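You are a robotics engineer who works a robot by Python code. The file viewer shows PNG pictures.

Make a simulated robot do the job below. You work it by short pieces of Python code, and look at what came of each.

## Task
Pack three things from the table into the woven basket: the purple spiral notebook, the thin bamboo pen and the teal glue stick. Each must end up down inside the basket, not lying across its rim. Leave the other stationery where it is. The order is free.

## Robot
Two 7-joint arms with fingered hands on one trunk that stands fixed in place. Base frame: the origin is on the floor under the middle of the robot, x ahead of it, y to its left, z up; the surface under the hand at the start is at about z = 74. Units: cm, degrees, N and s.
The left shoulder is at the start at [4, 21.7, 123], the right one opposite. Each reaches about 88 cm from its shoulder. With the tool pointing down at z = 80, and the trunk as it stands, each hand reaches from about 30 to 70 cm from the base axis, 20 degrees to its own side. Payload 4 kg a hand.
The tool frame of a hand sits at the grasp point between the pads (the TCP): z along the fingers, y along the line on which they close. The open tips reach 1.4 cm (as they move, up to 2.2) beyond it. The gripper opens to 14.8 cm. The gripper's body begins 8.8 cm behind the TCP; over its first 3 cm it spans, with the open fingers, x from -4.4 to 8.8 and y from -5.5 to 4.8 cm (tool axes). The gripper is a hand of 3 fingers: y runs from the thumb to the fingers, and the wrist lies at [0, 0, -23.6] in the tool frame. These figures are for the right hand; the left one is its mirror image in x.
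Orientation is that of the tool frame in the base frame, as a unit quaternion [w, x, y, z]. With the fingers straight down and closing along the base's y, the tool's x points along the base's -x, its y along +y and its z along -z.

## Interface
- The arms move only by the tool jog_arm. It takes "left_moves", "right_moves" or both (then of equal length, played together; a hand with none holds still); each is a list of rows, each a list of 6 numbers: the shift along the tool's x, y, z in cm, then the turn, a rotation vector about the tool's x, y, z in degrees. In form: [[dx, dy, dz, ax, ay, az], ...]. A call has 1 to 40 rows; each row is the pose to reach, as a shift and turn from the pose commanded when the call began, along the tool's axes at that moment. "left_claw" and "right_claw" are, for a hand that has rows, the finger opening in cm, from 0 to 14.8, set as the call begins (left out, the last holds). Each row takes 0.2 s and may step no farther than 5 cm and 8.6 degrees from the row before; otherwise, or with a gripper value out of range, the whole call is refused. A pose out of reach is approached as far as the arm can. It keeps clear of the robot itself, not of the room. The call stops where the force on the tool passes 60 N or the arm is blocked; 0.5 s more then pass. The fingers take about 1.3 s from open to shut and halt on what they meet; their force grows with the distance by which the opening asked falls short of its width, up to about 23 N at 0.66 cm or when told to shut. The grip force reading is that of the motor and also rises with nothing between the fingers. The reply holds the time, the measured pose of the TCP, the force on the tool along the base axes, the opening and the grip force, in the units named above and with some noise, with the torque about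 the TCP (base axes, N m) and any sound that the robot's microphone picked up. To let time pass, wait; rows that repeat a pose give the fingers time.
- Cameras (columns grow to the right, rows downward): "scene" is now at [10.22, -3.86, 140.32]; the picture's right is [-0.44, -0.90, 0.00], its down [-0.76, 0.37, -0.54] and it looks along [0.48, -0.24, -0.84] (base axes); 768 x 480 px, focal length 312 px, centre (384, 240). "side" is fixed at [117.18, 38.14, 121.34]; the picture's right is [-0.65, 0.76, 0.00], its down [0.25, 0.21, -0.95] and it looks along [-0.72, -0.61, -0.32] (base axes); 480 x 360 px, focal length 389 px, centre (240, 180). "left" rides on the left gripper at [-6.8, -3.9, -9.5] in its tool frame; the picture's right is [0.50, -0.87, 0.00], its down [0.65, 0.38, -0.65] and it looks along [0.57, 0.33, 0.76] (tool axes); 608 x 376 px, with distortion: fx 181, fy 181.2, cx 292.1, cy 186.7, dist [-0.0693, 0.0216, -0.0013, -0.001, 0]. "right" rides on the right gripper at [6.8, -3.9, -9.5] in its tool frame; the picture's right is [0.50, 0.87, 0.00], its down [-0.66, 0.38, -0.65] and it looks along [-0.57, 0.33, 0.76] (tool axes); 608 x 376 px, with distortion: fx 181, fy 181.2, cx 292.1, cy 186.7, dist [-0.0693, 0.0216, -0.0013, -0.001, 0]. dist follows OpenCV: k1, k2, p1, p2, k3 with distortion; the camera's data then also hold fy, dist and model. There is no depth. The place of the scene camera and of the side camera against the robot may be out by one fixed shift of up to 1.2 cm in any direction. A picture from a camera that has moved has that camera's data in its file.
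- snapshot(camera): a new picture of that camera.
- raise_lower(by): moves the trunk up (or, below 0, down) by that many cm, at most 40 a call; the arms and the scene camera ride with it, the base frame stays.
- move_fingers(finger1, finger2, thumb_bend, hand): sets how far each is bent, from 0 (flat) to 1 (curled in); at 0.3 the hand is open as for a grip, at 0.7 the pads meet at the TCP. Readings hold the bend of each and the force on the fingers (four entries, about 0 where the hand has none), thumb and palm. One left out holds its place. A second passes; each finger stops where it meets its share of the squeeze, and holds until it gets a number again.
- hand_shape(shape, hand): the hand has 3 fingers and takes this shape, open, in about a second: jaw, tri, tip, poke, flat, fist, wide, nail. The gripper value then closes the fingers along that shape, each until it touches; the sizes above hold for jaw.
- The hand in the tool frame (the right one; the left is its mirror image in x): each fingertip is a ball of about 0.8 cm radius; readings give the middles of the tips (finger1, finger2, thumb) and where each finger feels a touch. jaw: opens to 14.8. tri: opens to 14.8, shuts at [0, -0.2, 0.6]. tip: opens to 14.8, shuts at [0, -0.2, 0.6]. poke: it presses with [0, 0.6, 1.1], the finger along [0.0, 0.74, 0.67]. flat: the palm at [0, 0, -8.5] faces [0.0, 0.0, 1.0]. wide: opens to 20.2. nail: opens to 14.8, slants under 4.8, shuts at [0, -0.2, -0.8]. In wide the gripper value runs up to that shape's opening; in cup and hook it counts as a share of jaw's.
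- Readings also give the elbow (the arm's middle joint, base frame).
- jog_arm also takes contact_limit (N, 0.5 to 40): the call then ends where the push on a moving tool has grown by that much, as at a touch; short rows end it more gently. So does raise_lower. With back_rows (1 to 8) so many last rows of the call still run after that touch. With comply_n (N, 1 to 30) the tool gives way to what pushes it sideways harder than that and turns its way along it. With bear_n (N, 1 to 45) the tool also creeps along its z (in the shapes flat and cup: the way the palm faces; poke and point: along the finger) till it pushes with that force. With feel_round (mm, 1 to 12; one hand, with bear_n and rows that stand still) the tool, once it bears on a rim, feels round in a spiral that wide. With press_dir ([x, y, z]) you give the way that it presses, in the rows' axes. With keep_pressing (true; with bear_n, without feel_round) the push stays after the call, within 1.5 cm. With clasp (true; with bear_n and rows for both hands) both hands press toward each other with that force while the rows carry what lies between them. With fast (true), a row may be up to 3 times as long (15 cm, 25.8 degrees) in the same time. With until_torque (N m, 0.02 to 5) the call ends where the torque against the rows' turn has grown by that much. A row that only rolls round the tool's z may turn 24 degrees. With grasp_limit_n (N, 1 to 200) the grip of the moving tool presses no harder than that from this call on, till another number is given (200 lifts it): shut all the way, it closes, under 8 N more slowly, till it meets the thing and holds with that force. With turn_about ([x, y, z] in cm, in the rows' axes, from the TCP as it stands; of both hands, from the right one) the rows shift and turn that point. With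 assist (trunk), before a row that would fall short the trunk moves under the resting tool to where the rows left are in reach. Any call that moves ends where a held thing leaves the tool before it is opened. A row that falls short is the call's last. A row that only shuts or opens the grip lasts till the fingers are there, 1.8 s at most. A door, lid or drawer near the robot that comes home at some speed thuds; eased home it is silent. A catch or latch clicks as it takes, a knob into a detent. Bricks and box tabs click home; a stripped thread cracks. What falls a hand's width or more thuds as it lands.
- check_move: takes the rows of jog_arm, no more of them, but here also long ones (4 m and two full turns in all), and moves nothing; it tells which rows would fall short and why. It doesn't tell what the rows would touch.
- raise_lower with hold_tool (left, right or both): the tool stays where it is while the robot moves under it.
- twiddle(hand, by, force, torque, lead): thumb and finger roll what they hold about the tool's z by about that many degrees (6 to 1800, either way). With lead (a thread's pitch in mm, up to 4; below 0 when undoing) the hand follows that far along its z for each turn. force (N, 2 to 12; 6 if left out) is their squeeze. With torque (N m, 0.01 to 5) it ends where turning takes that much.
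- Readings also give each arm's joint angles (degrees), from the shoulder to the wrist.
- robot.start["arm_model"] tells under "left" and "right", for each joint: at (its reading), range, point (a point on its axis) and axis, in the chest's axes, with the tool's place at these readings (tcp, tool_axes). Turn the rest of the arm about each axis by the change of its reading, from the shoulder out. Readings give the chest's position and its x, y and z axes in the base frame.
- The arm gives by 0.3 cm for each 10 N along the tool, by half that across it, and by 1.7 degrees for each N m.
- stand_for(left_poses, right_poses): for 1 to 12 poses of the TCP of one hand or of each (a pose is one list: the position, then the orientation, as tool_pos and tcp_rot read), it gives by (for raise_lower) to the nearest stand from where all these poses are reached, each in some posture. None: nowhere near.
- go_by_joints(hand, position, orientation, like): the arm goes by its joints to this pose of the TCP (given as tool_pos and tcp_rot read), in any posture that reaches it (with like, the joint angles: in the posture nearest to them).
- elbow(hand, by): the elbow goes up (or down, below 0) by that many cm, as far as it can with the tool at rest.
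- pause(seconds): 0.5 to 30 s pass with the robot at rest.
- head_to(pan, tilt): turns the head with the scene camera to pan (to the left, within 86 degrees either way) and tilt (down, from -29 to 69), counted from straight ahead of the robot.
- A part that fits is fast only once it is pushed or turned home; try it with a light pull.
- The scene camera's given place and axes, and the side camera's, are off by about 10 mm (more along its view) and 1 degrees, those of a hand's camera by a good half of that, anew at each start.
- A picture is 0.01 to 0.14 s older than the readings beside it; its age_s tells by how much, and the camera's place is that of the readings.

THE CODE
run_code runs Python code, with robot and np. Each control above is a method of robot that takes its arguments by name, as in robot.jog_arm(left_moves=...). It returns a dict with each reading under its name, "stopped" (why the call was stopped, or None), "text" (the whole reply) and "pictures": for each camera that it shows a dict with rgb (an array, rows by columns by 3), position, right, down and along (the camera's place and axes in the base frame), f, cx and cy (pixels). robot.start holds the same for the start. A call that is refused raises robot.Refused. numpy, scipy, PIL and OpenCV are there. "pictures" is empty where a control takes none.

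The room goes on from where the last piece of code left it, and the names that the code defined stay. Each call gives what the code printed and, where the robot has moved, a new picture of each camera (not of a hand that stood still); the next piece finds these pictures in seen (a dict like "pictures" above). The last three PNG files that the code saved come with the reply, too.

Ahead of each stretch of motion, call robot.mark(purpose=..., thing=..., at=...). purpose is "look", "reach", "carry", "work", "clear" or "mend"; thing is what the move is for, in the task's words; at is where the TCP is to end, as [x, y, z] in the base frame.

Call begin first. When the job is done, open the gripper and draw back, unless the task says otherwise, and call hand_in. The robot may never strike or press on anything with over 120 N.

Request:
begin()

```text
The code runs in /workdir/runs/start0.
time: 0.0
left_tool_pos: [52.76, 14.29, 116.15]
left_tcp_rot: [0.0, 0.0, 1.0, 0.0]
left_contact_force: [0.1, -0.3, -0.2]
left_ft_torque: [-0.02, 0.01, -0.01]
left_finger_gap: 14.78
left_finger_force: 0.0
left_shape: jaw
left_bend: [0.3, 0.3, 0.3]
left_finger forces: [0.1, 0.0, 0.0, 0.1, 0.0, 0.1]
left_fingertips: [[-7.12, 4.07, 0.61], [7.07, 4.09, 0.64], [-0.04, -8.19, 0.68]]
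left_joint angles: [111.8, 28.0, -93.9, 85.7, -112.7, 120.7, -73.0]
left_elbow: [34.96, 36.39, 135.43]
right_tool_pos: [49.87, -38.4, 107.57]
right_tcp_rot: [-0.001, 0.0, 1.0, 0.0]
right_contact_force: [0.5, -0.4, 0.3]
right_ft_torque: [-0.04, -0.04, 0.01]
right_finger_gap: 14.79
right_finger_force: 0.2
right_shape: jaw
right_bend: [0.3, 0.3, 0.3]
right_finger forces: [0.0, 0.0, 0.0, 0.0, 0.0, 0.0]
right_fingertips: [[7.1, 4.1, 0.57], [-7.14, 4.04, 0.63], [-0.07, -8.22, 0.62]]
right_joint angles: [-39.2, 141.3, 17.0, 93.4, -67.9, 70.4, 88.5]
right_elbow: [24.73, -43.7, 143.86]
trunk travel left (down, up): [-40.0, 10.6]
chest position: [0.54, -0.11, 122.82]
chest axes: [[1.0, 0.0, -0.0047], [0.0, 1.0, 0.0008], [0.0047, -0.0008, 1.0]]
head pan, tilt: [-26.3, 57.2]
at 0 s; pictures: scene, right, left, side
```

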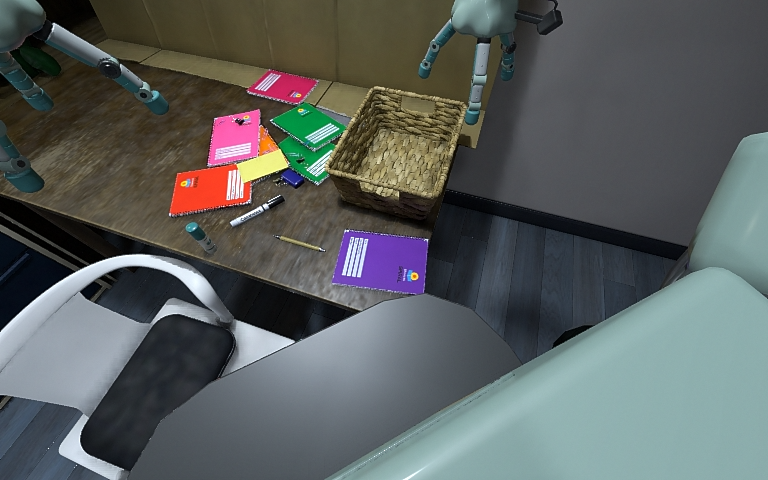

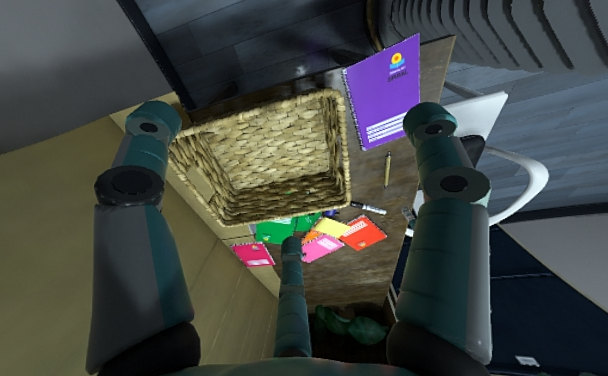

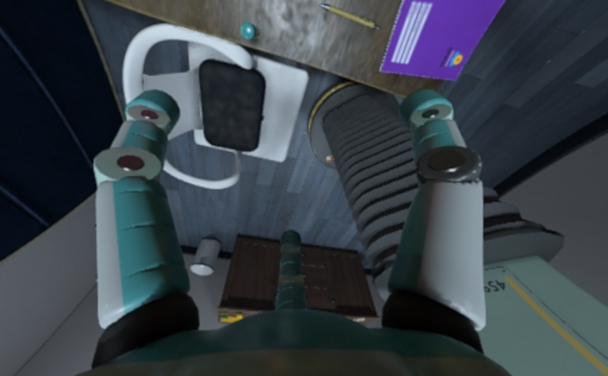

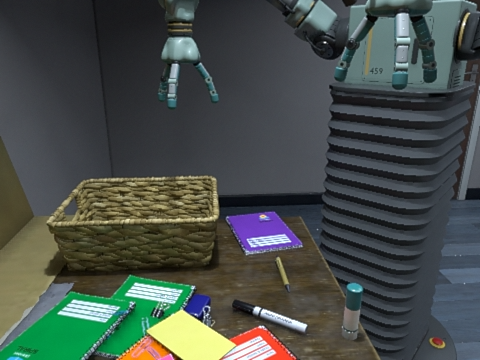

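```python
from PIL import Image
import cv2, json
S=robot.start
print(S.keys())
for k,p in S['pictures'].items():
    print(k,{a:(b if a!='rgb' else b.shape) for a,b in p.items()})
print(S['arm_model'])
def crop(p,box,s,name):
    im=Image.fromarray(p['rgb']).crop(box)
    im=im.resize((im.width*s,im.height*s),Image.BICUBIC); im.save(name)
P0=S['pictures']
crop(P0['scene'],(160,60,480,320),4,'a.png')
crop(P0['side'],(20,160,400,360),3,'b.png')
crop(P0['right'],(150,20,470,280),4,'c.png')
```

```text
dict_keys(['stopped', 'text', 'time', 'left_tool_pos', 'left_tcp_rot', 'left_contact_force', 'left_ft_torque', 'left_finger_gap', 'left_finger_force', 'left_shape', 'left_bend', 'left_finger forces', 'left_fingertips', 'left_joint angles', 'left_elbow', 'right_tool_pos', 'right_tcp_rot', 'right_contact_force', 'right_ft_torque', 'right_finger_gap', 'right_finger_force', 'right_shape', 'right_bend', 'right_finger forces', 'right_fingertips', 'right_joint angles', 'right_elbow', 'trunk travel left (down, up)', 'chest position', 'chest axes', 'head pan, tilt', 'pictures', 'arm_model'])
scene {'position': array([ 10.22,  -3.86, 140.32]), 'right': array([-0.4438, -0.8961,  0.0013]), 'down': array([-0.7559,  0.3735, -0.5377]), 'along': array([ 0.4814, -0.2397, -0.8431]), 'f': 311.9, 'cx': 384.0, 'cy': 240.0, 'age_s': 0.037, 'rgb': (480, 768, 3)}
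right {'position': array([ 43.  , -42.33, 117.06]), 'right': array([-4.988e-01,  8.667e-01,  1.000e-04]), 'down': array([0.6557, 0.3775, 0.6539]), 'along': array([ 0.5667,  0.3263, -0.7566]), 'f': 181.0, 'cx': 292.1, 'cy': 186.7, 'fy': 181.2, 'dist': array([-0.0693,  0.0216, -0.0013, -0.001 ,  0.    ]), 'model': 'radial', 'age_s': 0.045, 'rgb': (376, 608, 3)}
left {'position': array([ 59.46,  10.36, 125.44]), 'right': array([-0.4997, -0.8662, -0.002 ]), 'down': array([-0.6564,  0.3771,  0.6534]), 'along': array([-0.5652,  0.3277, -0.7571]), 'f': 181.0, 'cx': 292.1, 'cy': 186.7, 'fy': 181.2, 'dist': array([-0.0693,  0.0216, -0.0013, -0.001 ,  0.    ]), 'model': 'radial', 'age_s': 0.033, 'rgb': (376, 608, 3)}
side {'position': array([117.18,  38.14, 121.34]), 'right': array([-0.6466,  0.7629,  0.    ]), 'down': array([ 0.2471,  0.2095, -0.9461]), 'along': array([-0.7217, -0.6117, -0.324 ]), 'f': 388.8, 'cx': 240.0, 'cy': 180.0, 'age_s': 0.02, 'rgb': (360, 480, 3)}
{'left': {'at': [111.82, 28.04, -93.91, 85.73, -112.72, 120.72, -73.03], 'range': [[-66.0, 170.0], [-23.0, 147.0], [-147.0, 147.0], [2.0, 144.0], [-164.0, 164.0], [-164.0, 164.0], [-172.0, 172.0]], 'point': [[3.43, 14.74, 0.09], [3.43, 21.75, 0.08], [12.39, 26.91, 3.71], [34.68, 36.29, 12.53], [41.65, 30.4, 14.73], [51.47, 14.48, 17.34], [51.52, 14.47, 11.84]], 'axis': [[0.0, -1.0, 0.0008], [-0.376, 0.0007, 0.9266], [-0.8178, -0.4704, -0.3315], [0.3454, 0.0594, -0.9366], [-0.5199, 0.843, -0.1382], [0.2484, 0.8288, 0.5014], [-0.0085, 0.0011, 1.0]], 'slides': [False, False, False, False, False, False, False], 'tcp': [51.67, 14.45, -6.23], 'tool_axes': [[-1.0, -0.0001, -0.0085], [-0.0001, 1.0, -0.0011], [0.0085, -0.0011, -1.0]]}, 'right': {'at': [-39.18, 141.31, 17.04, 93.44, -67.88, 70.38, 88.5], 'range': [[-66.0,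 170.0], [-23.0, 147.0], [-147.0, 147.0], [2.0, 144.0], [-164.0, 164.0], [-164.0, 164.0], [-172.0, 172.0]], 'point': [[3.43, -14.54, 0.11], [3.43, -21.56, 0.12], [8.8, -28.4, 6.78], [23.92, -43.68, 20.94], [32.91, -43.16, 18.29], [48.55, -38.14, 8.96], [48.6, -38.15, 3.46]], 'axis': [[0.0, -1.0, 0.0008], [-0.778, 0.0005, 0.6282], [0.4903, -0.6246, 0.6078], [0.1474, 0.7468, 0.6485], [0.828, 0.2654, -0.4939], [0.0283, 0.8655, -0.5002], [0.0098, -0.0003, -1.0]], 'slides': [False, False, False, False, False, False, False], 'tcp': [48.78, -38.15, -14.61], 'tool_axes': [[-1.0, 0.0008, -0.0098], [0.0008, 1.0, -0.0003], [0.0098, -0.0003, -1.0]]}}
at 0 s; pictures: a.png, b.png, c.png
```

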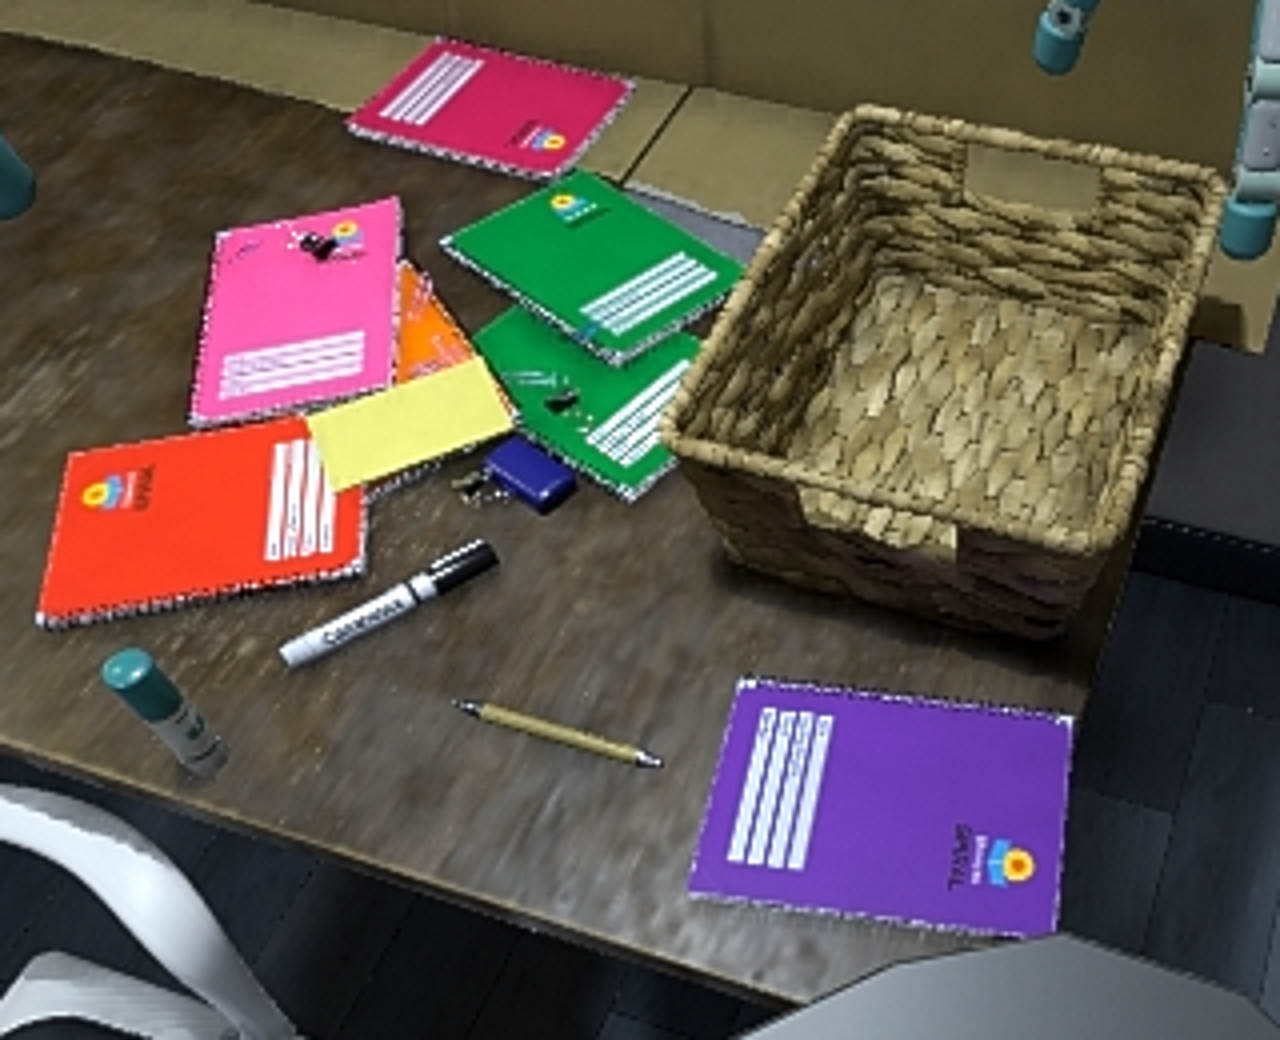

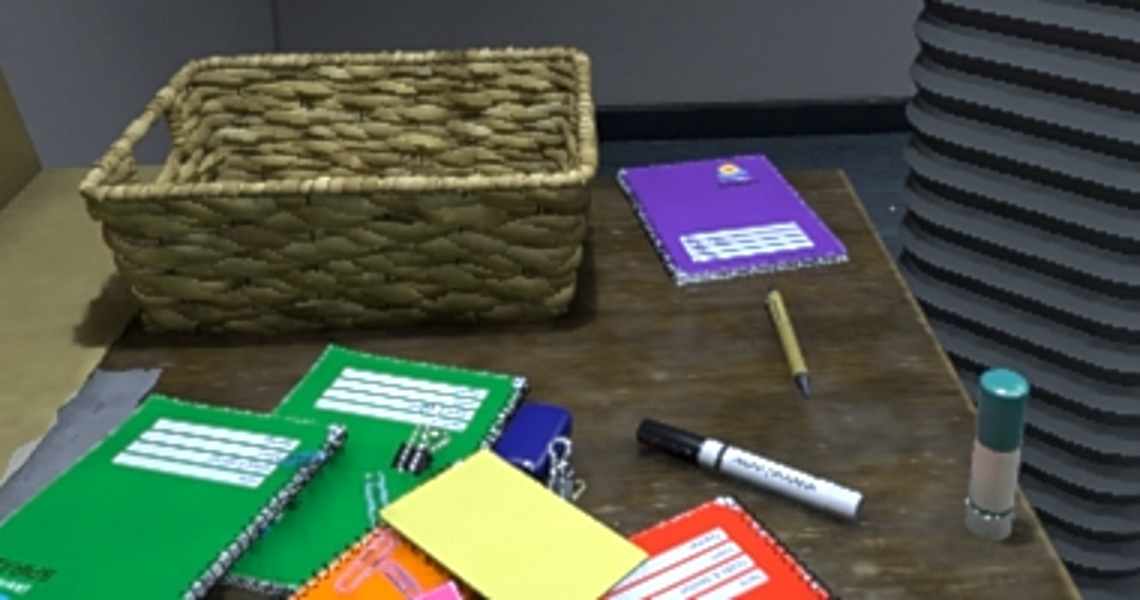

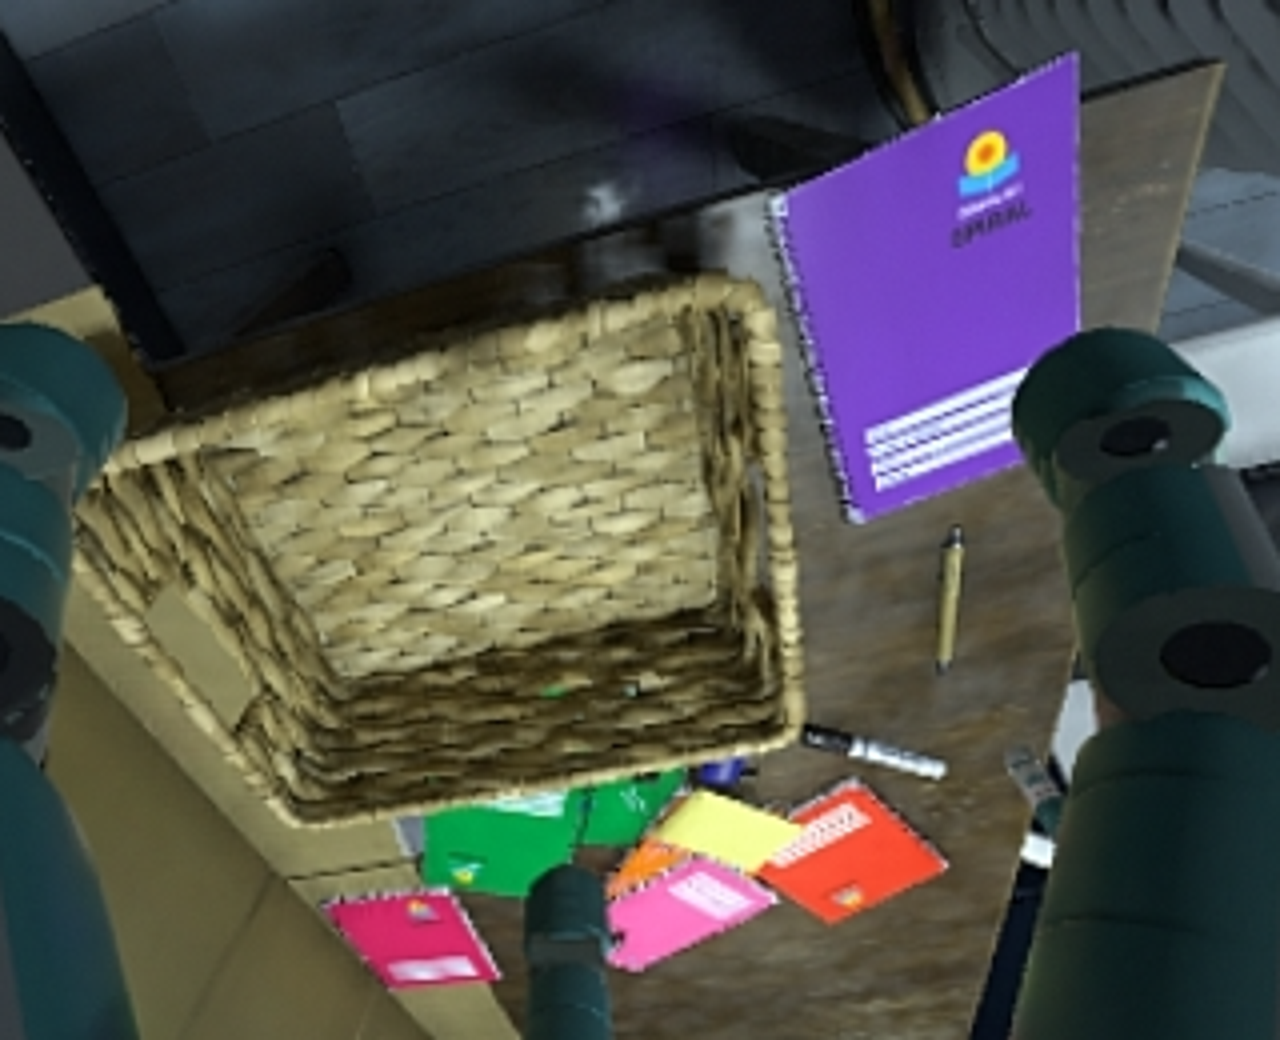

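```python
from scipy.spatial.transform import Rotation as Rot
np.set_printoptions(precision=2,suppress=True,linewidth=150)
def ray(p,u,v):
    if 'dist' in p:
        K=np.array([[p['f'],0,p['cx']],[0,p['fy'],p['cy']],[0,0,1.]])
        x,y=cv2.undistortPointsIter(np.array([[[u,v]]],float),K,np.array(p['dist'],float),None,None,(cv2.TERM_CRITERIA_COUNT|cv2.TERM_CRITERIA_EPS,100,1e-9))[0,0]
    else:
        x=(u-p['cx'])/p['f']; y=(v-p['cy'])/p['f']
    d=np.array(p['right'])*x+np.array(p['down'])*y+np.array(p['along'])
    return np.array(p['position'],float),d/np.linalg.norm(d)
def onz(p,u,v,z):
    o,d=ray(p,u,v); return o+d*(z-o[2])/d[2]
def proj(p,X):
    X=np.array(X,float)-p['position']
    x=X@p['right']/(X@p['along']); y=X@p['down']/(X@p['along'])
    if 'dist' in p:
        k1,k2,p1,p2,k3=p['dist']; r2=x*x+y*y; k=1+k1*r2+k2*r2*r2
        x,y=x*k+2*p1*x*y+p2*(r2+2*x*x), y*k+p1*(r2+2*y*y)+2*p2*x*y
        return np.array([p['f']*x+p['cx'],p['fy']*y+p['cy']])
    return np.array([p['f']*x+p['cx'],p['f']*y+p['cy']])
def tri(obs):
    A=np.zeros((3,3));b=np.zeros(3);rs=[]
    for p,u,v in obs:
        o,d=ray(p,u,v);M=np.eye(3)-np.outer(d,d);A+=M;b+=M@o;rs.append((o,M))
    X=np.linalg.solve(A,b)
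    return X,[round(float(np.linalg.norm(M@(X-o))),2) for o,M in rs]
sc=lambda x,y:(P0['scene'],160+x/4-.5,60+y/4-.5)
sd=lambda x,y:(P0['side'],20+x/3-.5,160+y/3-.5)
rt=lambda x,y:(P0['right'],150+x/4-.5,20+y/4-.5)
pts={'nb far-left':[sc(742,678),sd(678,279),rt(852,521)],
'nb far-right':[sc(1074,717),sd(619,171),rt(770,196)],
'nb near-right':[sc(1057,937),sd(764,155),rt(1078,52)],
'nb near-left':[sc(690,895),sd(848,257)],
'pen tip':[sc(452,702),sd(808,397),rt(941,675)],
'pen end':[sc(662,764),sd(771,288),rt(957,524)],
'glue top':[sc(127,666),sd(1004,380)],
'glue bot':[sc(207,762),sd(988,528)],
'bask near-left':[sc(676,437),sd(588,175),rt(792,732)],
'bask near-right':[sc(1100,545),sd(580,54),rt(748,292)],
'bask far-right':[sc(1220,182),sd(192,66)],
'bask far-left':[sc(860,112),sd(92,192),rt(292,818)],
'table corner':[sd(842,170),rt(1224,62)],
'marker w':[sc(283,657),sd(860,505),rt(945,770)],
'marker b':[sc(494,552),sd(640,430)],
}
for k,o in pts.items():
    X,e=tri(o); print(k,X,e,'| z74:',[onz(*a,74.5)[:2] for a in o])
print('edge right', [onz(*rt(*q),74) for q in [(1224,62),(1085,100),(760,190),(170,370)]])
print('edge near', [onz(*rt(*q),74) for q in [(1224,62),(1160,330),(1075,670),(975,1030)]])
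print('edge near sc', [onz(*sc(*q),74) for q in [(0,752),(400,872),(800,1003)]])
print('edge right sc', [onz(*sc(*q),74) for q in [(1090,700),(1140,520)]])
crop(P0['left'],(220,0,520,130),4,'a.png')
crop(P0['right'],(330,20,470,200),7,'b.png')
crop(P0['side'],(210,195,330,300),10,'c.png')
```

```text
nb far-left [ 54.1  -14.46  75.25] [0.68, 0.7, 0.18] | z74: [array([ 55.22, -15.1 ]), array([ 53.08, -14.45]), array([ 54.2 , -14.16])]
nb far-right [ 42.33 -31.36  75.74] [0.69, 0.68, 0.15] | z74: [array([ 43.24, -32.64]), array([ 40.6 , -32.19]), array([ 42.45, -30.96])]
nb near-right [ 30.54 -23.02  75.68] [0.81, 0.75, 0.41] | z74: [array([ 30.94, -24.23]), array([ 28.3, -23.7]), array([ 30.59, -22.34])]
nb near-left [41.99 -6.1  75.04] [0.56, 0.56] | z74: [array([42.53, -6.62]), array([41.11, -5.98])]
pen tip [60.67  2.19 74.95] [0.53, 0.66, 0.45] | z74: [array([61.63,  2.03]), array([59.68,  2.34]), array([60.71,  2.  ])]
pen end [50.6  -7.9  75.13] [0.51, 0.63, 0.29] | z74: [array([51.47, -8.26]), array([49.43, -7.93]), array([50.69, -7.76])]
glue top [63.87 16.8  84.46] [0.43, 0.43] | z74: [array([73.62, 20.01]), array([49.29, 11.56])]
glue bot [63.78 16.93 74.58] [0.3, 0.3] | z74: [array([63.96, 16.67]), array([63.57, 17.18])]
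bask near-left [ 63.18 -15.4   87.31] [0.86, 0.83, 0.19] | z74: [array([ 77.19, -18.99]), array([ 43.23, -33.84]), array([71.65, -4.16])]
bask near-right [ 45.3  -33.22  87.83] [0.54, 0.62, 0.19] | z74: [array([ 54.59, -41.45]), array([ 17.27, -60.04]), array([ 46.62, -29.08])]
bask far-right [ 69.4  -57.71  87.68] [0.56, 0.56] | z74: [array([ 85.1 , -72.12]), array([ 51.35, -93.09])]
bask far-left [ 87.09 -39.    87.39] [1.14, 0.55, 0.65] | z74: [array([108.29, -48.67]), array([ 75.95, -66.55]), array([104.6 , -37.68])]
table corner [ 27.03 -15.74  74.49] [0.4, 0.4] | z74: [array([ 26.37, -15.77]), array([ 27.37, -16.1 ])]
marker w [68.17 10.79 75.6 ] [0.59, 0.56, 0.46] | z74: [array([69.89, 10.87]), array([66.64, 10.59]), array([68.47, 11.47])]
marker b [70.91 -3.46 75.71] [0.52, 0.52] | z74: [array([72.44, -3.9 ]), array([69.68, -3.94])]
edge right [array([ 27.18, -15.79,  74.  ]), array([ 31.39, -20.23,  74.  ]), array([ 42.49, -31.43,  74.  ]), array([ 66.86, -55.9 ,  74.  ])]
edge near [array([ 27.18, -15.79,  74.  ]), array([35.76, -7.  , 74.  ]), array([54.92, 11.94, 74.  ]), array([106.57,  63.33,  74.  ])]
edge near sc [array([70.79, 28.2 , 74.  ]), array([51.67,  8.03, 74.  ]), array([34.02, -9.72, 74.  ])]
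edge right sc [array([ 44.15, -34.43,  74.  ]), array([ 55.65, -45.45,  74.  ])]
at 0 s; pictures: a.png, b.png, c.png
```

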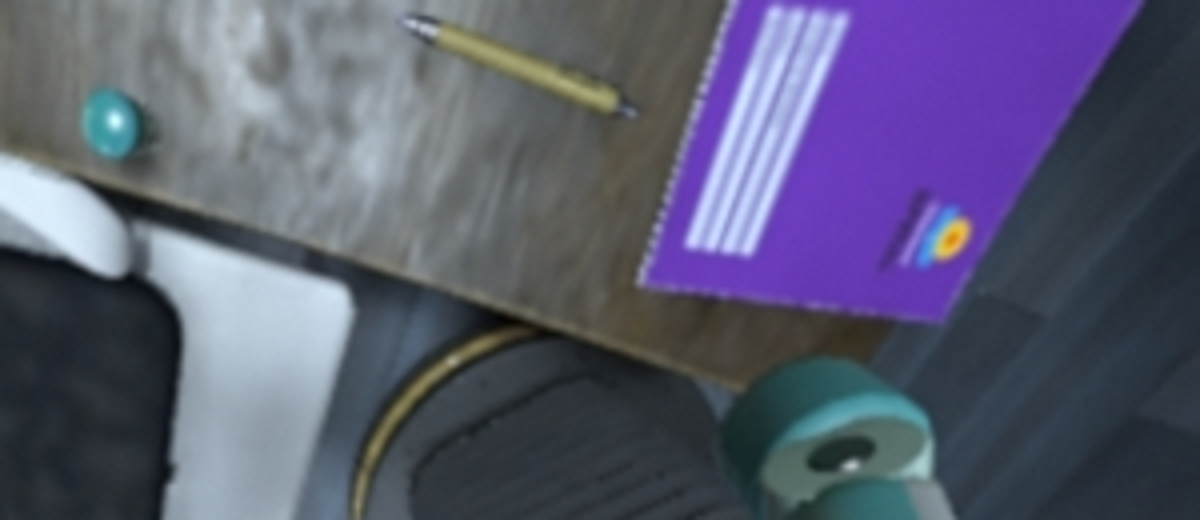

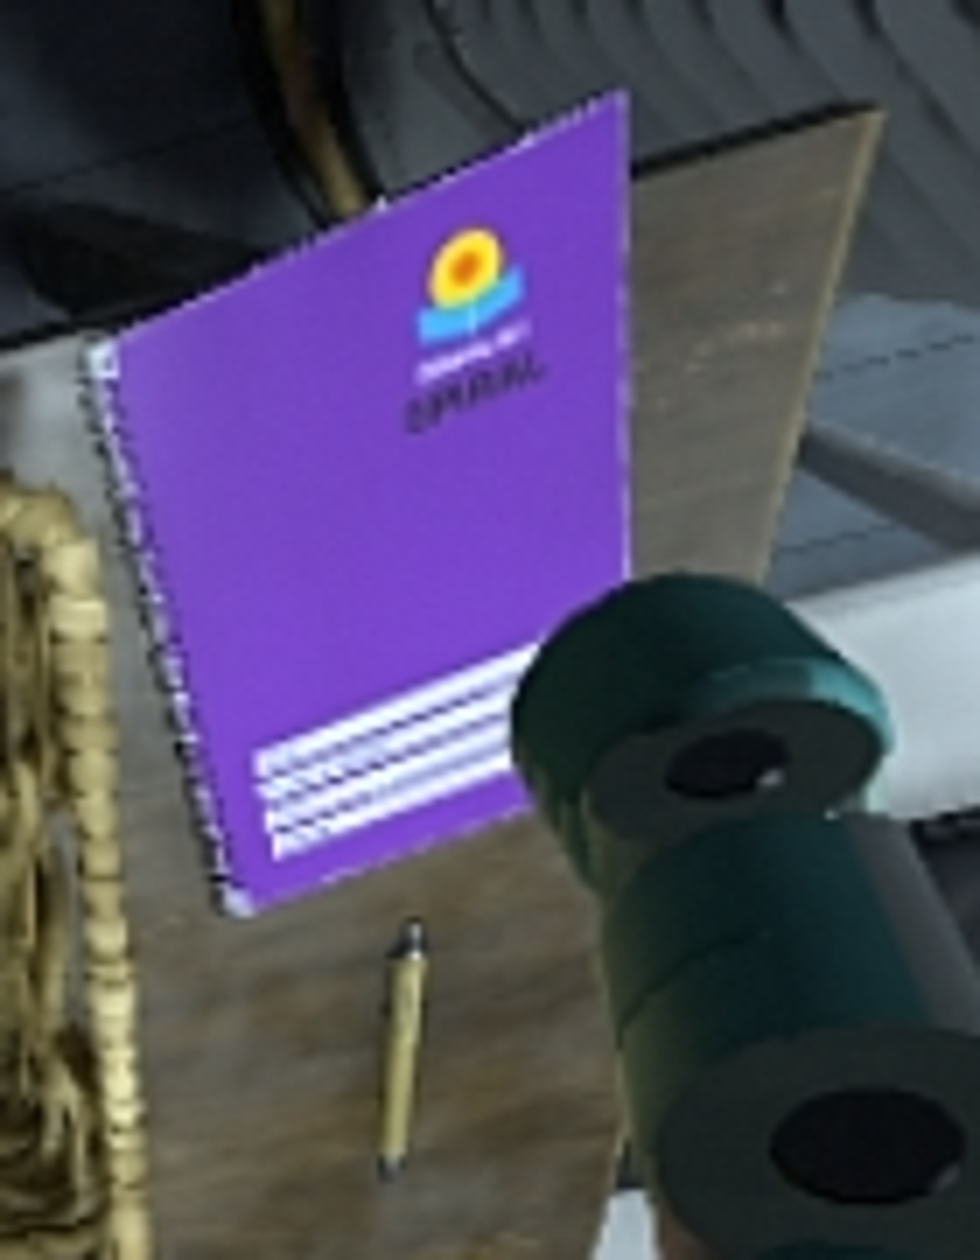

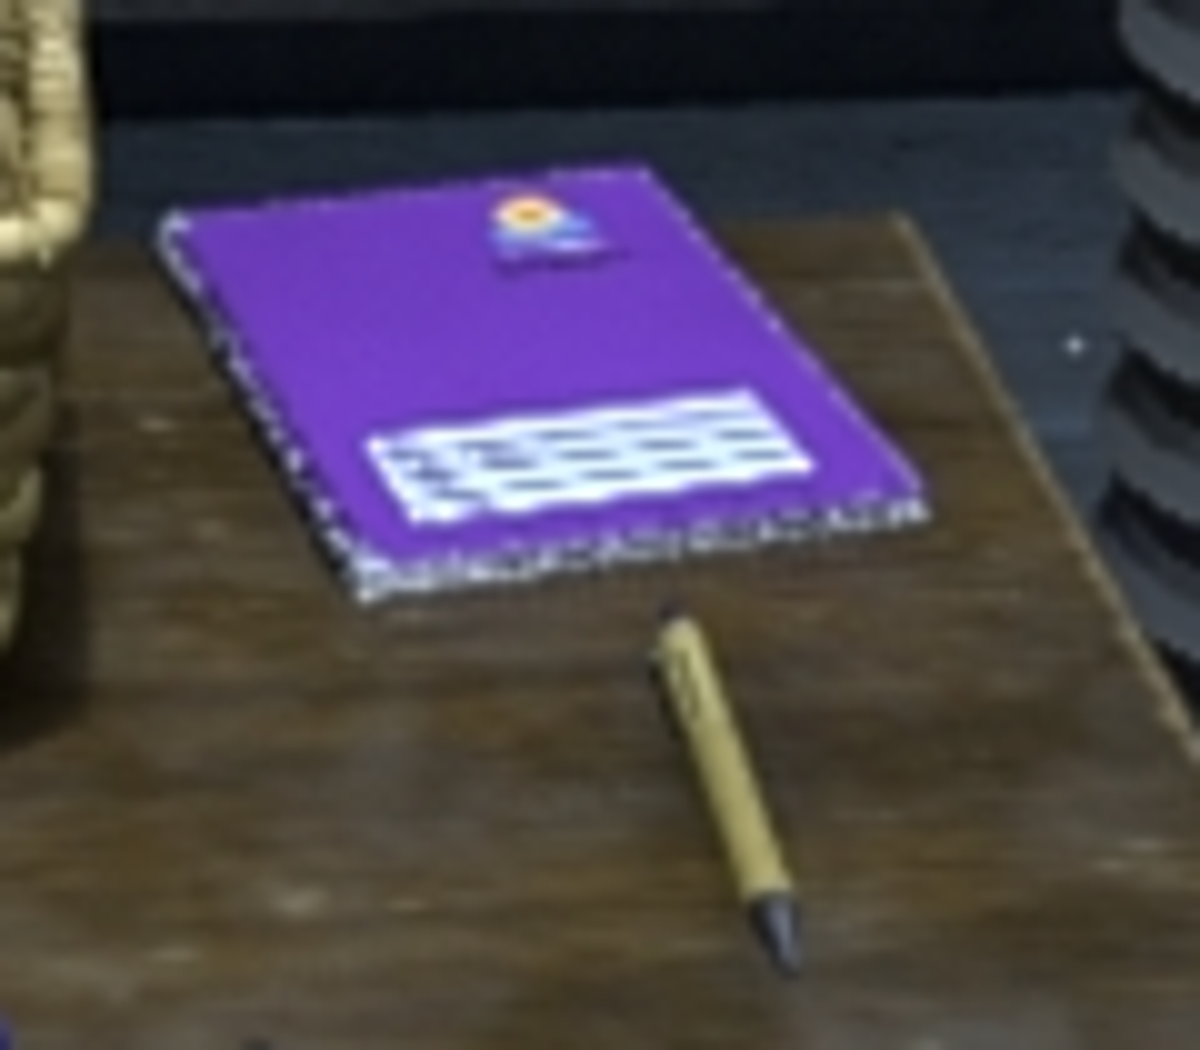

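```python
C0=np.array([27.1,-15.8]);U=np.array([1,1])/2**.5;V=np.array([1,-1])/2**.5
def uv(X): d=np.array(X[:2])-C0; return np.array([d@U,d@V])
def xy(u,v): return C0+u*U+v*V
for q in [(205,445),(690,315),(718,600),(340,680)]:
    X=onz(*rt(*q),75.3); print('floor',X,uv(X))
for q in [(880,275),(1160,335)]:
    X=onz(*sc(*q),75.8); print('floor sc',X,uv(X))
for q in [(145,332),(568,315)]:
    X=onz(*sd(*q),74.3); print('outer bottom sd',X,uv(X))
def mark_pts(p,box,s,name,Ps):
    im=Image.fromarray(p['rgb']).crop(box)
    im=np.array(im.resize((im.width*s,im.height*s),Image.BICUBIC))
    for X,r in Ps:
        q=(proj(p,X)+.5-np.array(box[:2]))*s
        rr=r*p['f']/((np.array(X)-p['position'])@p['along'])*s
        cv2.circle(im,(int(q[0]),int(q[1])),max(2,int(rr)),(255,0,0),1)
    Image.fromarray(im).save(name)
def RT(r,h):
    q=r[h+'_tcp_rot']; return Rot.from_quat([q[1],q[2],q[3],q[0]]).as_matrix(),np.array(r[h+'_tool_pos'],float)
def tips(r,h):
    R,t=RT(r,h); return [t+R@np.array(x) for x in r[h+'_fingertips']]
T=[(x,.8) for x in tips(S,'left')+tips(S,'right')]
mark_pts(P0['scene'],(0,0,200,200),5,'a.png',T)
mark_pts(P0['side'],(140,0,460,120),4,'b.png',T)
mark_pts(P0['right'],(0,0,608,376),2,'c.png',T)
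```

```text
floor [ 69.78 -52.69  75.3 ] [ 4.09 56.26]
floor [ 49.09 -31.32  75.3 ] [ 4.57 26.53]
floor [ 63.51 -18.48  75.3 ] [23.85 27.64]
floor [ 84.22 -39.27  75.3 ] [23.79 56.98]
floor sc [ 85.47 -39.63  75.8 ] [24.42 58.12]
floor sc [ 69.65 -55.75  75.8 ] [ 1.83 58.34]
outer bottom sd [ 84.45 -39.85  74.3 ] [23.55 57.56]
outer bottom sd [ 62.45 -17.58  74.3 ] [23.74 26.26]
at 0 s; pictures: a.png, b.png, c.png
```

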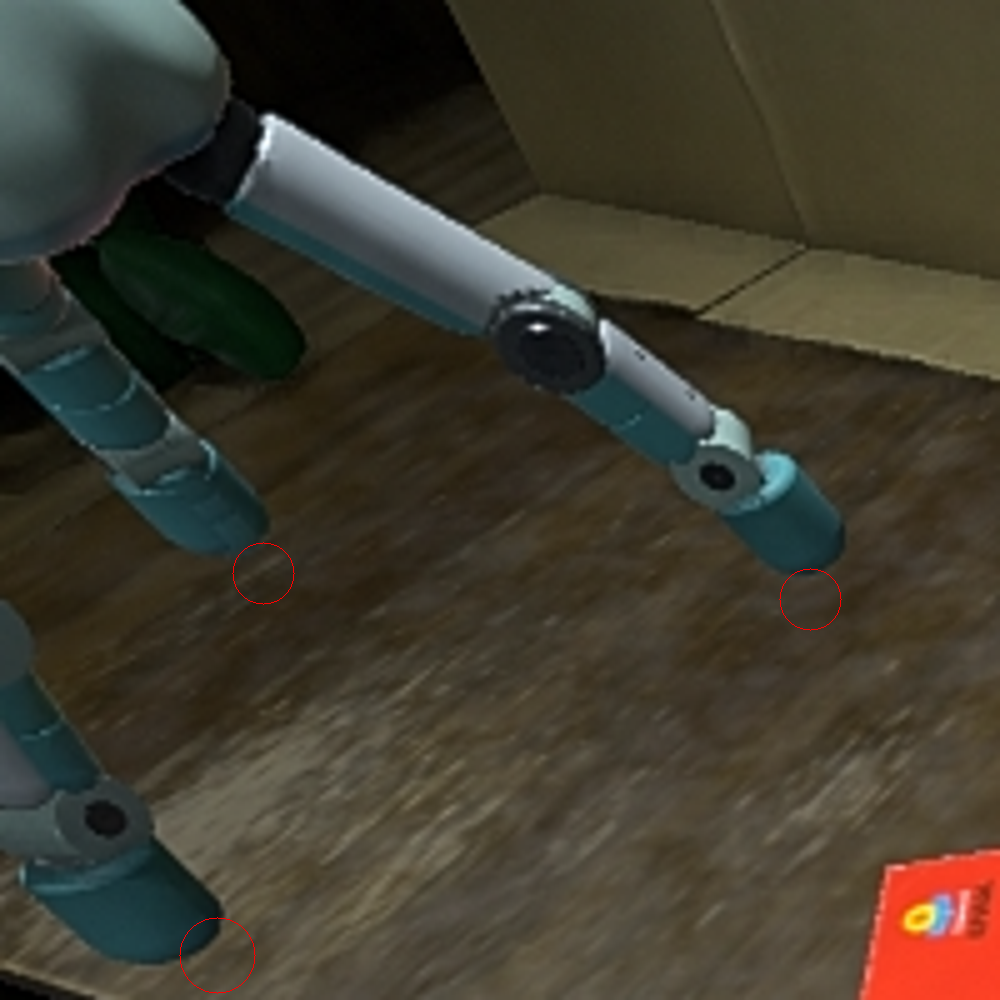

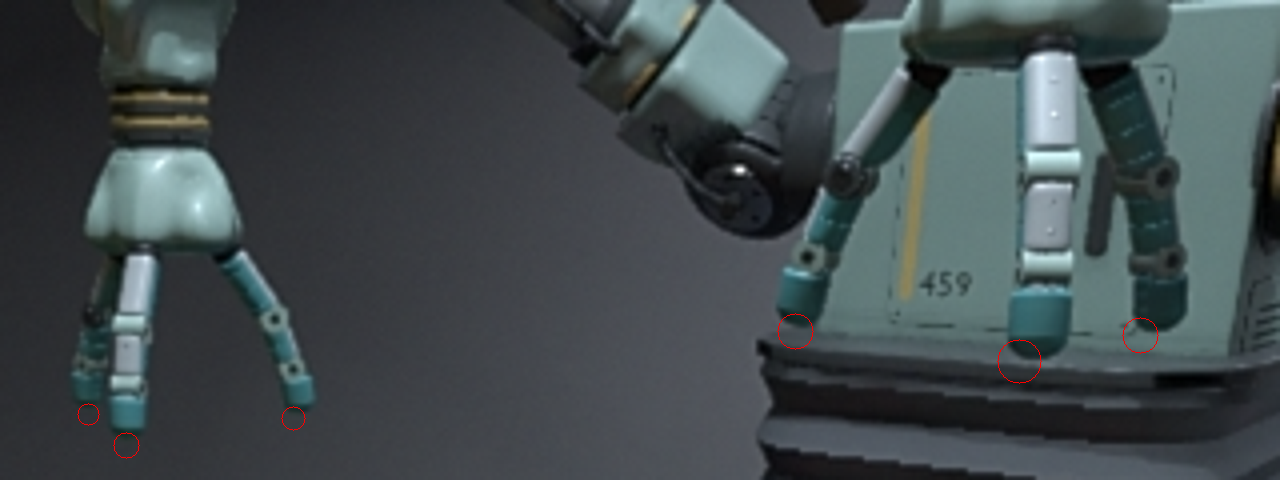

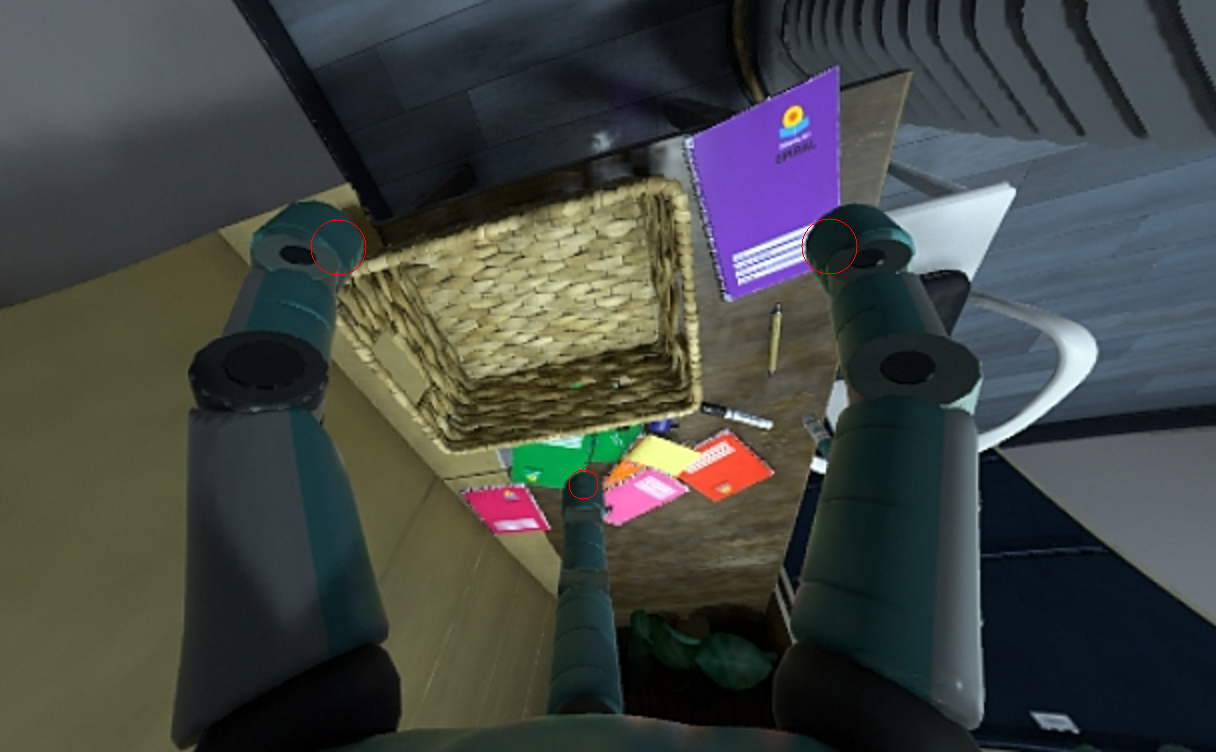

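```python
def Rdown(yaw,tilt=0,az=0):
    # tool y heading = yaw (deg), fingers down; then tilted so that z leans towards azimuth az
    a=np.radians(yaw); y=np.array([np.cos(a),np.sin(a),0]); z=np.array([0,0,-1.]); R=np.c_[np.cross(y,z),y,z]
    b=np.radians(az); ax=np.cross(z,[np.cos(b),np.sin(b),0])
    return Rot.from_rotvec(ax*np.radians(tilt)).as_matrix()@R
def quat(R):
    q=Rot.from_matrix(R).as_quat(); return [float(q[3]),float(q[0]),float(q[1]),float(q[2])]
def pose(p,R): return [float(x) for x in p]+quat(R)
def rel(R0,p0,R,p):
    return [float(x) for x in np.r_[R0.T@(np.array(p)-p0),np.degrees(Rot.from_matrix(R0.T@R).as_rotvec())]]
nb=[41.4,-19.9,74.6]
poses={'nb':pose(nb,Rdown(55)),'nb_in':pose([*xy(13.2,40),77],Rdown(135)),'nb_over':pose([*xy(13.2,40),93],Rdown(135)),
'pen':pose([55.6,-2.85,74.4],Rdown(135)),'pen_in':pose([*xy(13.2,36),77],Rdown(135)),
'glue':pose([63.8,16.9,81],Rdown(123,65,33))}
for k,v in poses.items():
    print(k,robot.stand_for(right_poses=[v]))
print(robot.stand_for(right_poses=list(poses.values())))
R0,p0=RT(S,'right')
rows=[rel(R0,p0,Rdown(55),[41.4,-19.9,95]),rel(R0,p0,Rdown(55),nb),rel(R0,p0,Rdown(55),[41.4,-19.9,93]),rel(R0,p0,Rdown(135),[*xy(13.2,40),93]),rel(R0,p0,Rdown(135),[*xy(13.2,40),77])]
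print(robot.check_move(right_moves=rows)['text'])
```

```text
nb {'stopped': None, 'text': 'by: 0.0', 'by': 0.0, 'pictures': {}}
nb_in {'stopped': None, 'text': 'by: None', 'by': None, 'pictures': {}}
nb_over {'stopped': None, 'text': 'by: None', 'by': None, 'pictures': {}}
pen {'stopped': None, 'text': 'by: -20.0', 'by': -20.0, 'pictures': {}}
pen_in {'stopped': None, 'text': 'by: -20.0', 'by': -20.0, 'pictures': {}}
glue {'stopped': None, 'text': 'by: -20.0', 'by': -20.0, 'pictures': {}}
{'stopped': None, 'text': 'by: None', 'by': None, 'pictures': {}}
right hand would fall short: row 1, 2, 3, 4, 5 (row 1: joint 1, 7 at its end (1 is at the shoulder); short by 2.5 cm and 4.0 degrees; the last pose is in reach with the trunk moved by -5.0 cm; with assist the robot looks for a place from which the rows are in reach)
right fingertips at the last pose, as now bent (base frame): [[56.7, -36.7, 76.7], [66.7, -26.7, 76.7], [70.4, -40.4, 76.7]]
at 0 s; pictures: scene, side
```

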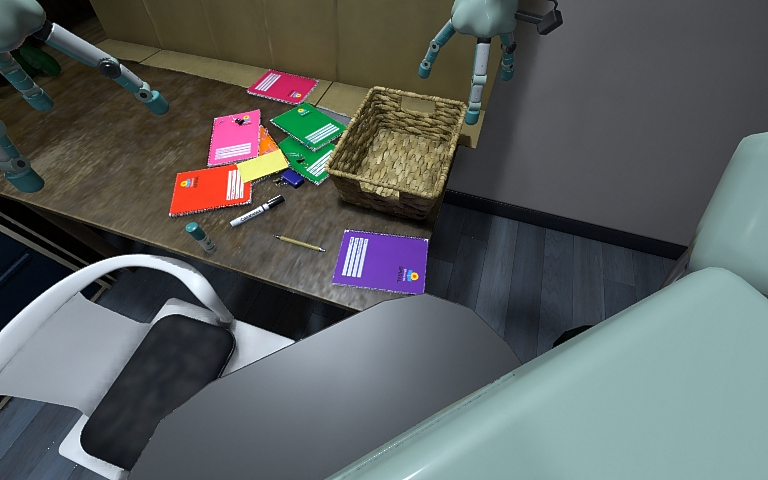

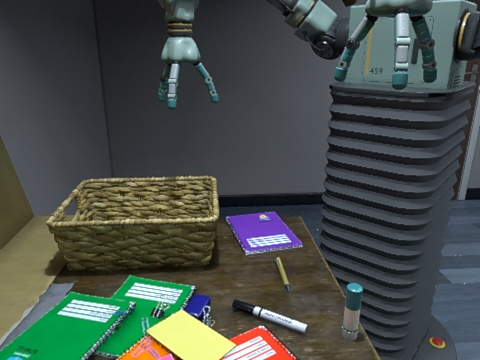

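```python
from scipy.optimize import least_squares
AM=S['arm_model']
def fk(q,h='right',dz=0,full=False):
    m=AM[h]; R=np.eye(3); t=np.zeros(3); P=[]
    for i in range(7):
        a=np.array(m['axis'][i]);a/=np.linalg.norm(a);p=np.array(m['point'][i])
        P.append(R@p+t)
        Ri=Rot.from_rotvec(a*np.radians(q[i]-m['at'][i])).as_matrix()
        t=t+R@(p-Ri@p); R=R@Ri
    Cx=np.array(S['chest axes']).T; c=np.array(S['chest position'])+[0,0,dz]
    p=Cx@(R@np.array(m['tcp'])+t)+c; Rt=Cx@R@np.array(m['tool_axes']).T
    if full: return Rt,p,[Cx@x+c for x in P]
    return Rt,p
print(fk(S['right_joint angles']))
lo,hi=np.array(AM['right']['range']).T
def ik(p,R,q0,dz=0,h='right',w=0.01,qref=None):
    qref=q0 if qref is None else qref
    def f(q):
        Rt,pt=fk(q,h,dz); return np.r_[pt-p,np.degrees(Rot.from_matrix(R.T@Rt).as_rotvec())*.5,w*(q-qref)]
    s=least_squares(f,np.clip(q0,lo+2.1,hi-2.1),bounds=(lo+2,hi-2),max_nfev=60)
    return s.x,np.linalg.norm(s.fun[:3]),np.linalg.norm(s.fun[3:6])*2
rng=np.random.default_rng(0)
def sols(p,R,dz,n=12,h='right'):
    out=[]
    for i in range(n):
        q0=rng.uniform(lo,hi)*.8
        q,e,ea=ik(np.array(p),R,q0,dz,h,0.002)
        if e<.15 and ea<.5: out.append(q)
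    return out
import time; t0=time.time()
for name,p,R,dz in [('nb',nb,Rdown(55),0),('nb',nb,Rdown(55),-15),('in',[*xy(13.2,40),77],Rdown(135),-15),('over',[*xy(13.2,40),91],Rdown(135),-15),('over',[*xy(13.2,40),91],Rdown(135),-5)]:
    print(name,dz)
    for q in sols(p,R,dz): print('  ',q.round(),fk(q,'right',dz,True)[2][3].round())
print(time.time()-t0)
```

```text
(array([[-1.,  0.,  0.],
       [ 0.,  1., -0.],
       [-0., -0., -1.]]), array([ 49.25, -38.3 , 107.93]))
nb 0
   [  62.   41.  -97.  104. -143.   85.  170.] [ 30. -43. 108.]
   [  41.   38.  -67.  104. -162.  107.  149.] [ 25. -42. 101.]
   [  41.   38.  -67.  104. -162.  107.  149.] [ 25. -42. 101.]
   [  17.  -21.   20.  104.   30. -144.  -23.] [ 17. -10.  91.]
   [  83.   33. -130.  104. -126.   58. -170.] [ 35. -40. 117.]
   [  43.   39.  -70.  104.   86. -105.   38.] [ 25. -42. 102.]
   [  23.   26.  -35.  104.   85. -135.   35.] [ 19. -36.  93.]
   [ 52.  41. -83. 104.  86. -95.  38.] [ 28. -43. 105.]
nb -15
   [  55.   42.  -62.  119. -159.  131.  145.] [ 29. -44.  92.]
   [  44.   35.  -45.  119.  132. -160.   77.] [ 27. -41.  87.]
   [  44.   36.  -46.  119.  130. -158.   75.] [ 27. -41.  87.]
   [  62.   44.  -72.  119.  113. -120.   56.] [ 29. -45.  96.]
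   [  81.   45.  -97.  119. -132.   98.  170.] [ 31. -46. 103.]
   [  48.   38.  -51.  119.  123. -146.   68.] [ 28. -42.  89.]
in -15
   [ 86.  -5. 100.  40.  55.  96. -19.] [ 40. -22. 105.]
   [  73.   26.  -53.   40. -162.  117.   12.] [ 37. -36. 100.]
   [  90.   28. -114.   40.  -97.   89.   28.] [ 38. -36. 107.]
over -15
   [  82.   23.  -35.   40.  104. -150.  -70.] [ 38. -34. 105.]
   [  93.   29.  -79.   40.  126. -124.  -81.] [ 37. -37. 110.]
   [ 95.  -5.  84.  40.  51. 120. -31.] [ 40. -21. 111.]
   [ 105.   28. -119.   40.  -97.  104.   21.] [ 37. -36. 115.]
   [100.  -5. 103.  40.  39. 110. -25.] [ 40. -21. 114.]
   [  94.   29.  -84.   40.  128. -122.  -82.] [ 37. -37. 111.]
   [  90.   28.  -69.   40. -154.  130.    8.] [ 37. -37. 109.]
over -5
   [  88.   30.  -92.   42. -121.  104.   24.] [ 37. -38. 116.]
   [  82.   30.  -74.   42.  113. -114.  -87.] [ 37. -37. 114.]
   [ 82.  -5.  76.  42.  67. 114. -28.] [ 40. -21. 114.]
   [  69.    9.   13.   42.   47. -143.  -94.] [ 39. -28. 108.]
   [ 82.  -5.  75.  42.  68. 115. -28.] [ 40. -21. 114.]
5.432325124740601
at 0 s; pictures: none, as the robot has not moved
```

```python
qs=np.array(S['right_joint angles'])
def sim(q1,dz=0,n=10):
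    for s in np.linspace(0,1,n+1):
        q=qs+(q1-qs)*s; R,p,P=fk(q,'right',dz,True)
        print('   ',round(s,1),p.round(),'z',R[:,2].round(2),'wrist',P[5].round(),'elbow',P[3].round())
for name,yaw,q0 in [('A55',55,[62,41,-97,104,-143,85,160]),('A235',235,[70,41,-100,104,-135,85,-10]),('B55',55,[62,41,-90,104,86,-95,38])]:
    q,e,ea=ik(np.array([41.4,-19.9,95]),Rdown(yaw),np.array(q0,float),0)
    print(name,q.round(),e,ea); sim(q)
import inspect
print([m for m in dir(robot) if not m.startswith('_')])
```

```text
A55 [  83.   46.  -90.  121. -130.  107.  166.] 0.00786115159450517 0.006481987176712757
    0.0 [ 49. -38. 108.] z [ 0. -0. -1.] wrist [ 49. -38. 132.] elbow [ 25. -44. 144.]
    0.1 [ 44. -47. 109.] z [ 0.02 -0.02 -1.  ] wrist [ 44. -47. 133.] elbow [ 18. -49. 143.]
    0.2 [ 38. -52. 108.] z [ 0.02  0.02 -1.  ] wrist [ 38. -53. 131.] elbow [ 12. -53. 141.]
    0.3 [ 34. -53. 104.] z [ 0.    0.11 -0.99] wrist [ 34. -56. 127.] elbow [  7. -56. 136.]
    0.4 [ 32. -52.  99.] z [-0.02  0.2  -0.98] wrist [ 32. -56. 122.] elbow [  5. -58. 130.]
    0.5 [ 31. -47.  95.] z [-0.05  0.29 -0.96] wrist [ 33. -54. 117.] elbow [  6. -58. 124.]
    0.6 [ 33. -41.  92.] z [-0.1   0.34 -0.94] wrist [ 35. -49. 114.] elbow [  9. -58. 119.]
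    0.7 [ 35. -35.  91.] z [-0.14  0.34 -0.93] wrist [ 38. -43. 112.] elbow [ 14. -56. 116.]
    0.8 [ 37. -29.  91.] z [-0.15  0.27 -0.95] wrist [ 41. -35. 113.] elbow [ 20. -54. 115.]
    0.9 [ 39. -23.  92.] z [-0.11  0.16 -0.98] wrist [ 42. -27. 116.] elbow [ 26. -50. 116.]
    1.0 [ 41. -20.  95.] z [-0.  0. -1.] wrist [ 41. -20. 119.] elbow [ 31. -46. 120.]
A235 [  88.   46.  -96.  121. -126.  101.  -11.] 0.006395030360820508 0.004249367017474658
    0.0 [ 49. -38. 108.] z [ 0. -0. -1.] wrist [ 49. -38. 132.] elbow [ 25. -44. 144.]
    0.1 [ 44. -47. 109.] z [ 0.03 -0.01 -1.  ] wrist [ 43. -47. 133.] elbow [ 18. -49. 144.]
    0.2 [ 38. -52. 108.] z [ 0.03  0.03 -1.  ] wrist [ 38. -53. 131.] elbow [ 11. -53. 141.]
    0.3 [ 34. -54. 104.] z [ 0.02  0.12 -0.99] wrist [ 34. -56. 127.] elbow [  7. -56. 136.]
    0.4 [ 32. -51.  99.] z [ 0.    0.22 -0.98] wrist [ 32. -57. 122.] elbow [  5. -58. 130.]
    0.5 [ 32. -47.  94.] z [-0.03  0.32 -0.95] wrist [ 33. -54. 117.] elbow [  6. -58. 124.]
    0.6 [ 33. -40.  92.] z [-0.08  0.37 -0.93] wrist [ 35. -49. 113.] elbow [  9. -58. 119.]
    0.7 [ 35. -34.  90.] z [-0.12  0.37 -0.92] wrist [ 38. -42. 112.] elbow [ 14. -56. 116.]
    0.8 [ 37. -27.  91.] z [-0.14  0.3  -0.94] wrist [ 41. -35. 113.] elbow [ 20. -54. 115.]
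    0.9 [ 39. -23.  93.] z [-0.1   0.17 -0.98] wrist [ 42. -27. 116.] elbow [ 26. -50. 117.]
    1.0 [ 41. -20.  95.] z [-0.  0. -1.] wrist [ 41. -20. 119.] elbow [ 31. -46. 122.]
B55 [  86.   46.  -93.  121.  117. -104.   53.] 0.012076083815390253 0.018161469176157012
    0.0 [ 49. -38. 108.] z [ 0. -0. -1.] wrist [ 49. -38. 132.] elbow [ 25. -44. 144.]
    0.1 [ 50. -41. 111.] z [ 0.29  0.26 -0.92] wrist [ 43. -47. 133.] elbow [ 18. -49. 144.]
    0.2 [ 52. -44. 115.] z [ 0.6   0.37 -0.71] wrist [ 38. -53. 131.] elbow [ 12. -53. 141.]
    0.3 [ 53. -49. 116.] z [ 0.83  0.31 -0.46] wrist [ 34. -56. 127.] elbow [  7. -56. 136.]
    0.4 [ 54. -53. 115.] z [ 0.94  0.15 -0.32] wrist [ 32. -57. 122.] elbow [  5. -58. 130.]
    0.5 [ 55. -54. 109.] z [ 0.94  0.01 -0.34] wrist [ 33. -54. 117.] elbow [  6. -58. 124.]
    0.6 [ 55. -49. 102.] z [ 0.87  0.   -0.49] wrist [ 35. -49. 114.] elbow [  9. -58. 119.]
    0.7 [ 55. -40.  96.] z [ 0.72  0.11 -0.69] wrist [ 38. -42. 112.] elbow [ 14. -56. 116.]
    0.8 [ 52. -30.  93.] z [ 0.49  0.22 -0.85] wrist [ 41. -35. 113.] elbow [ 20. -54. 115.]
    0.9 [ 47. -22.  93.] z [ 0.21  0.2  -0.96] wrist [ 42. -27. 116.] elbow [ 26. -50. 117.]
    1.0 [ 41. -20.  95.] z [ 0.  0. -1.] wrist [ 41. -20. 119.] elbow [ 31. -46. 121.]
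['Refused', 'start']
at 0 s; pictures: none, as the robot has not moved
```

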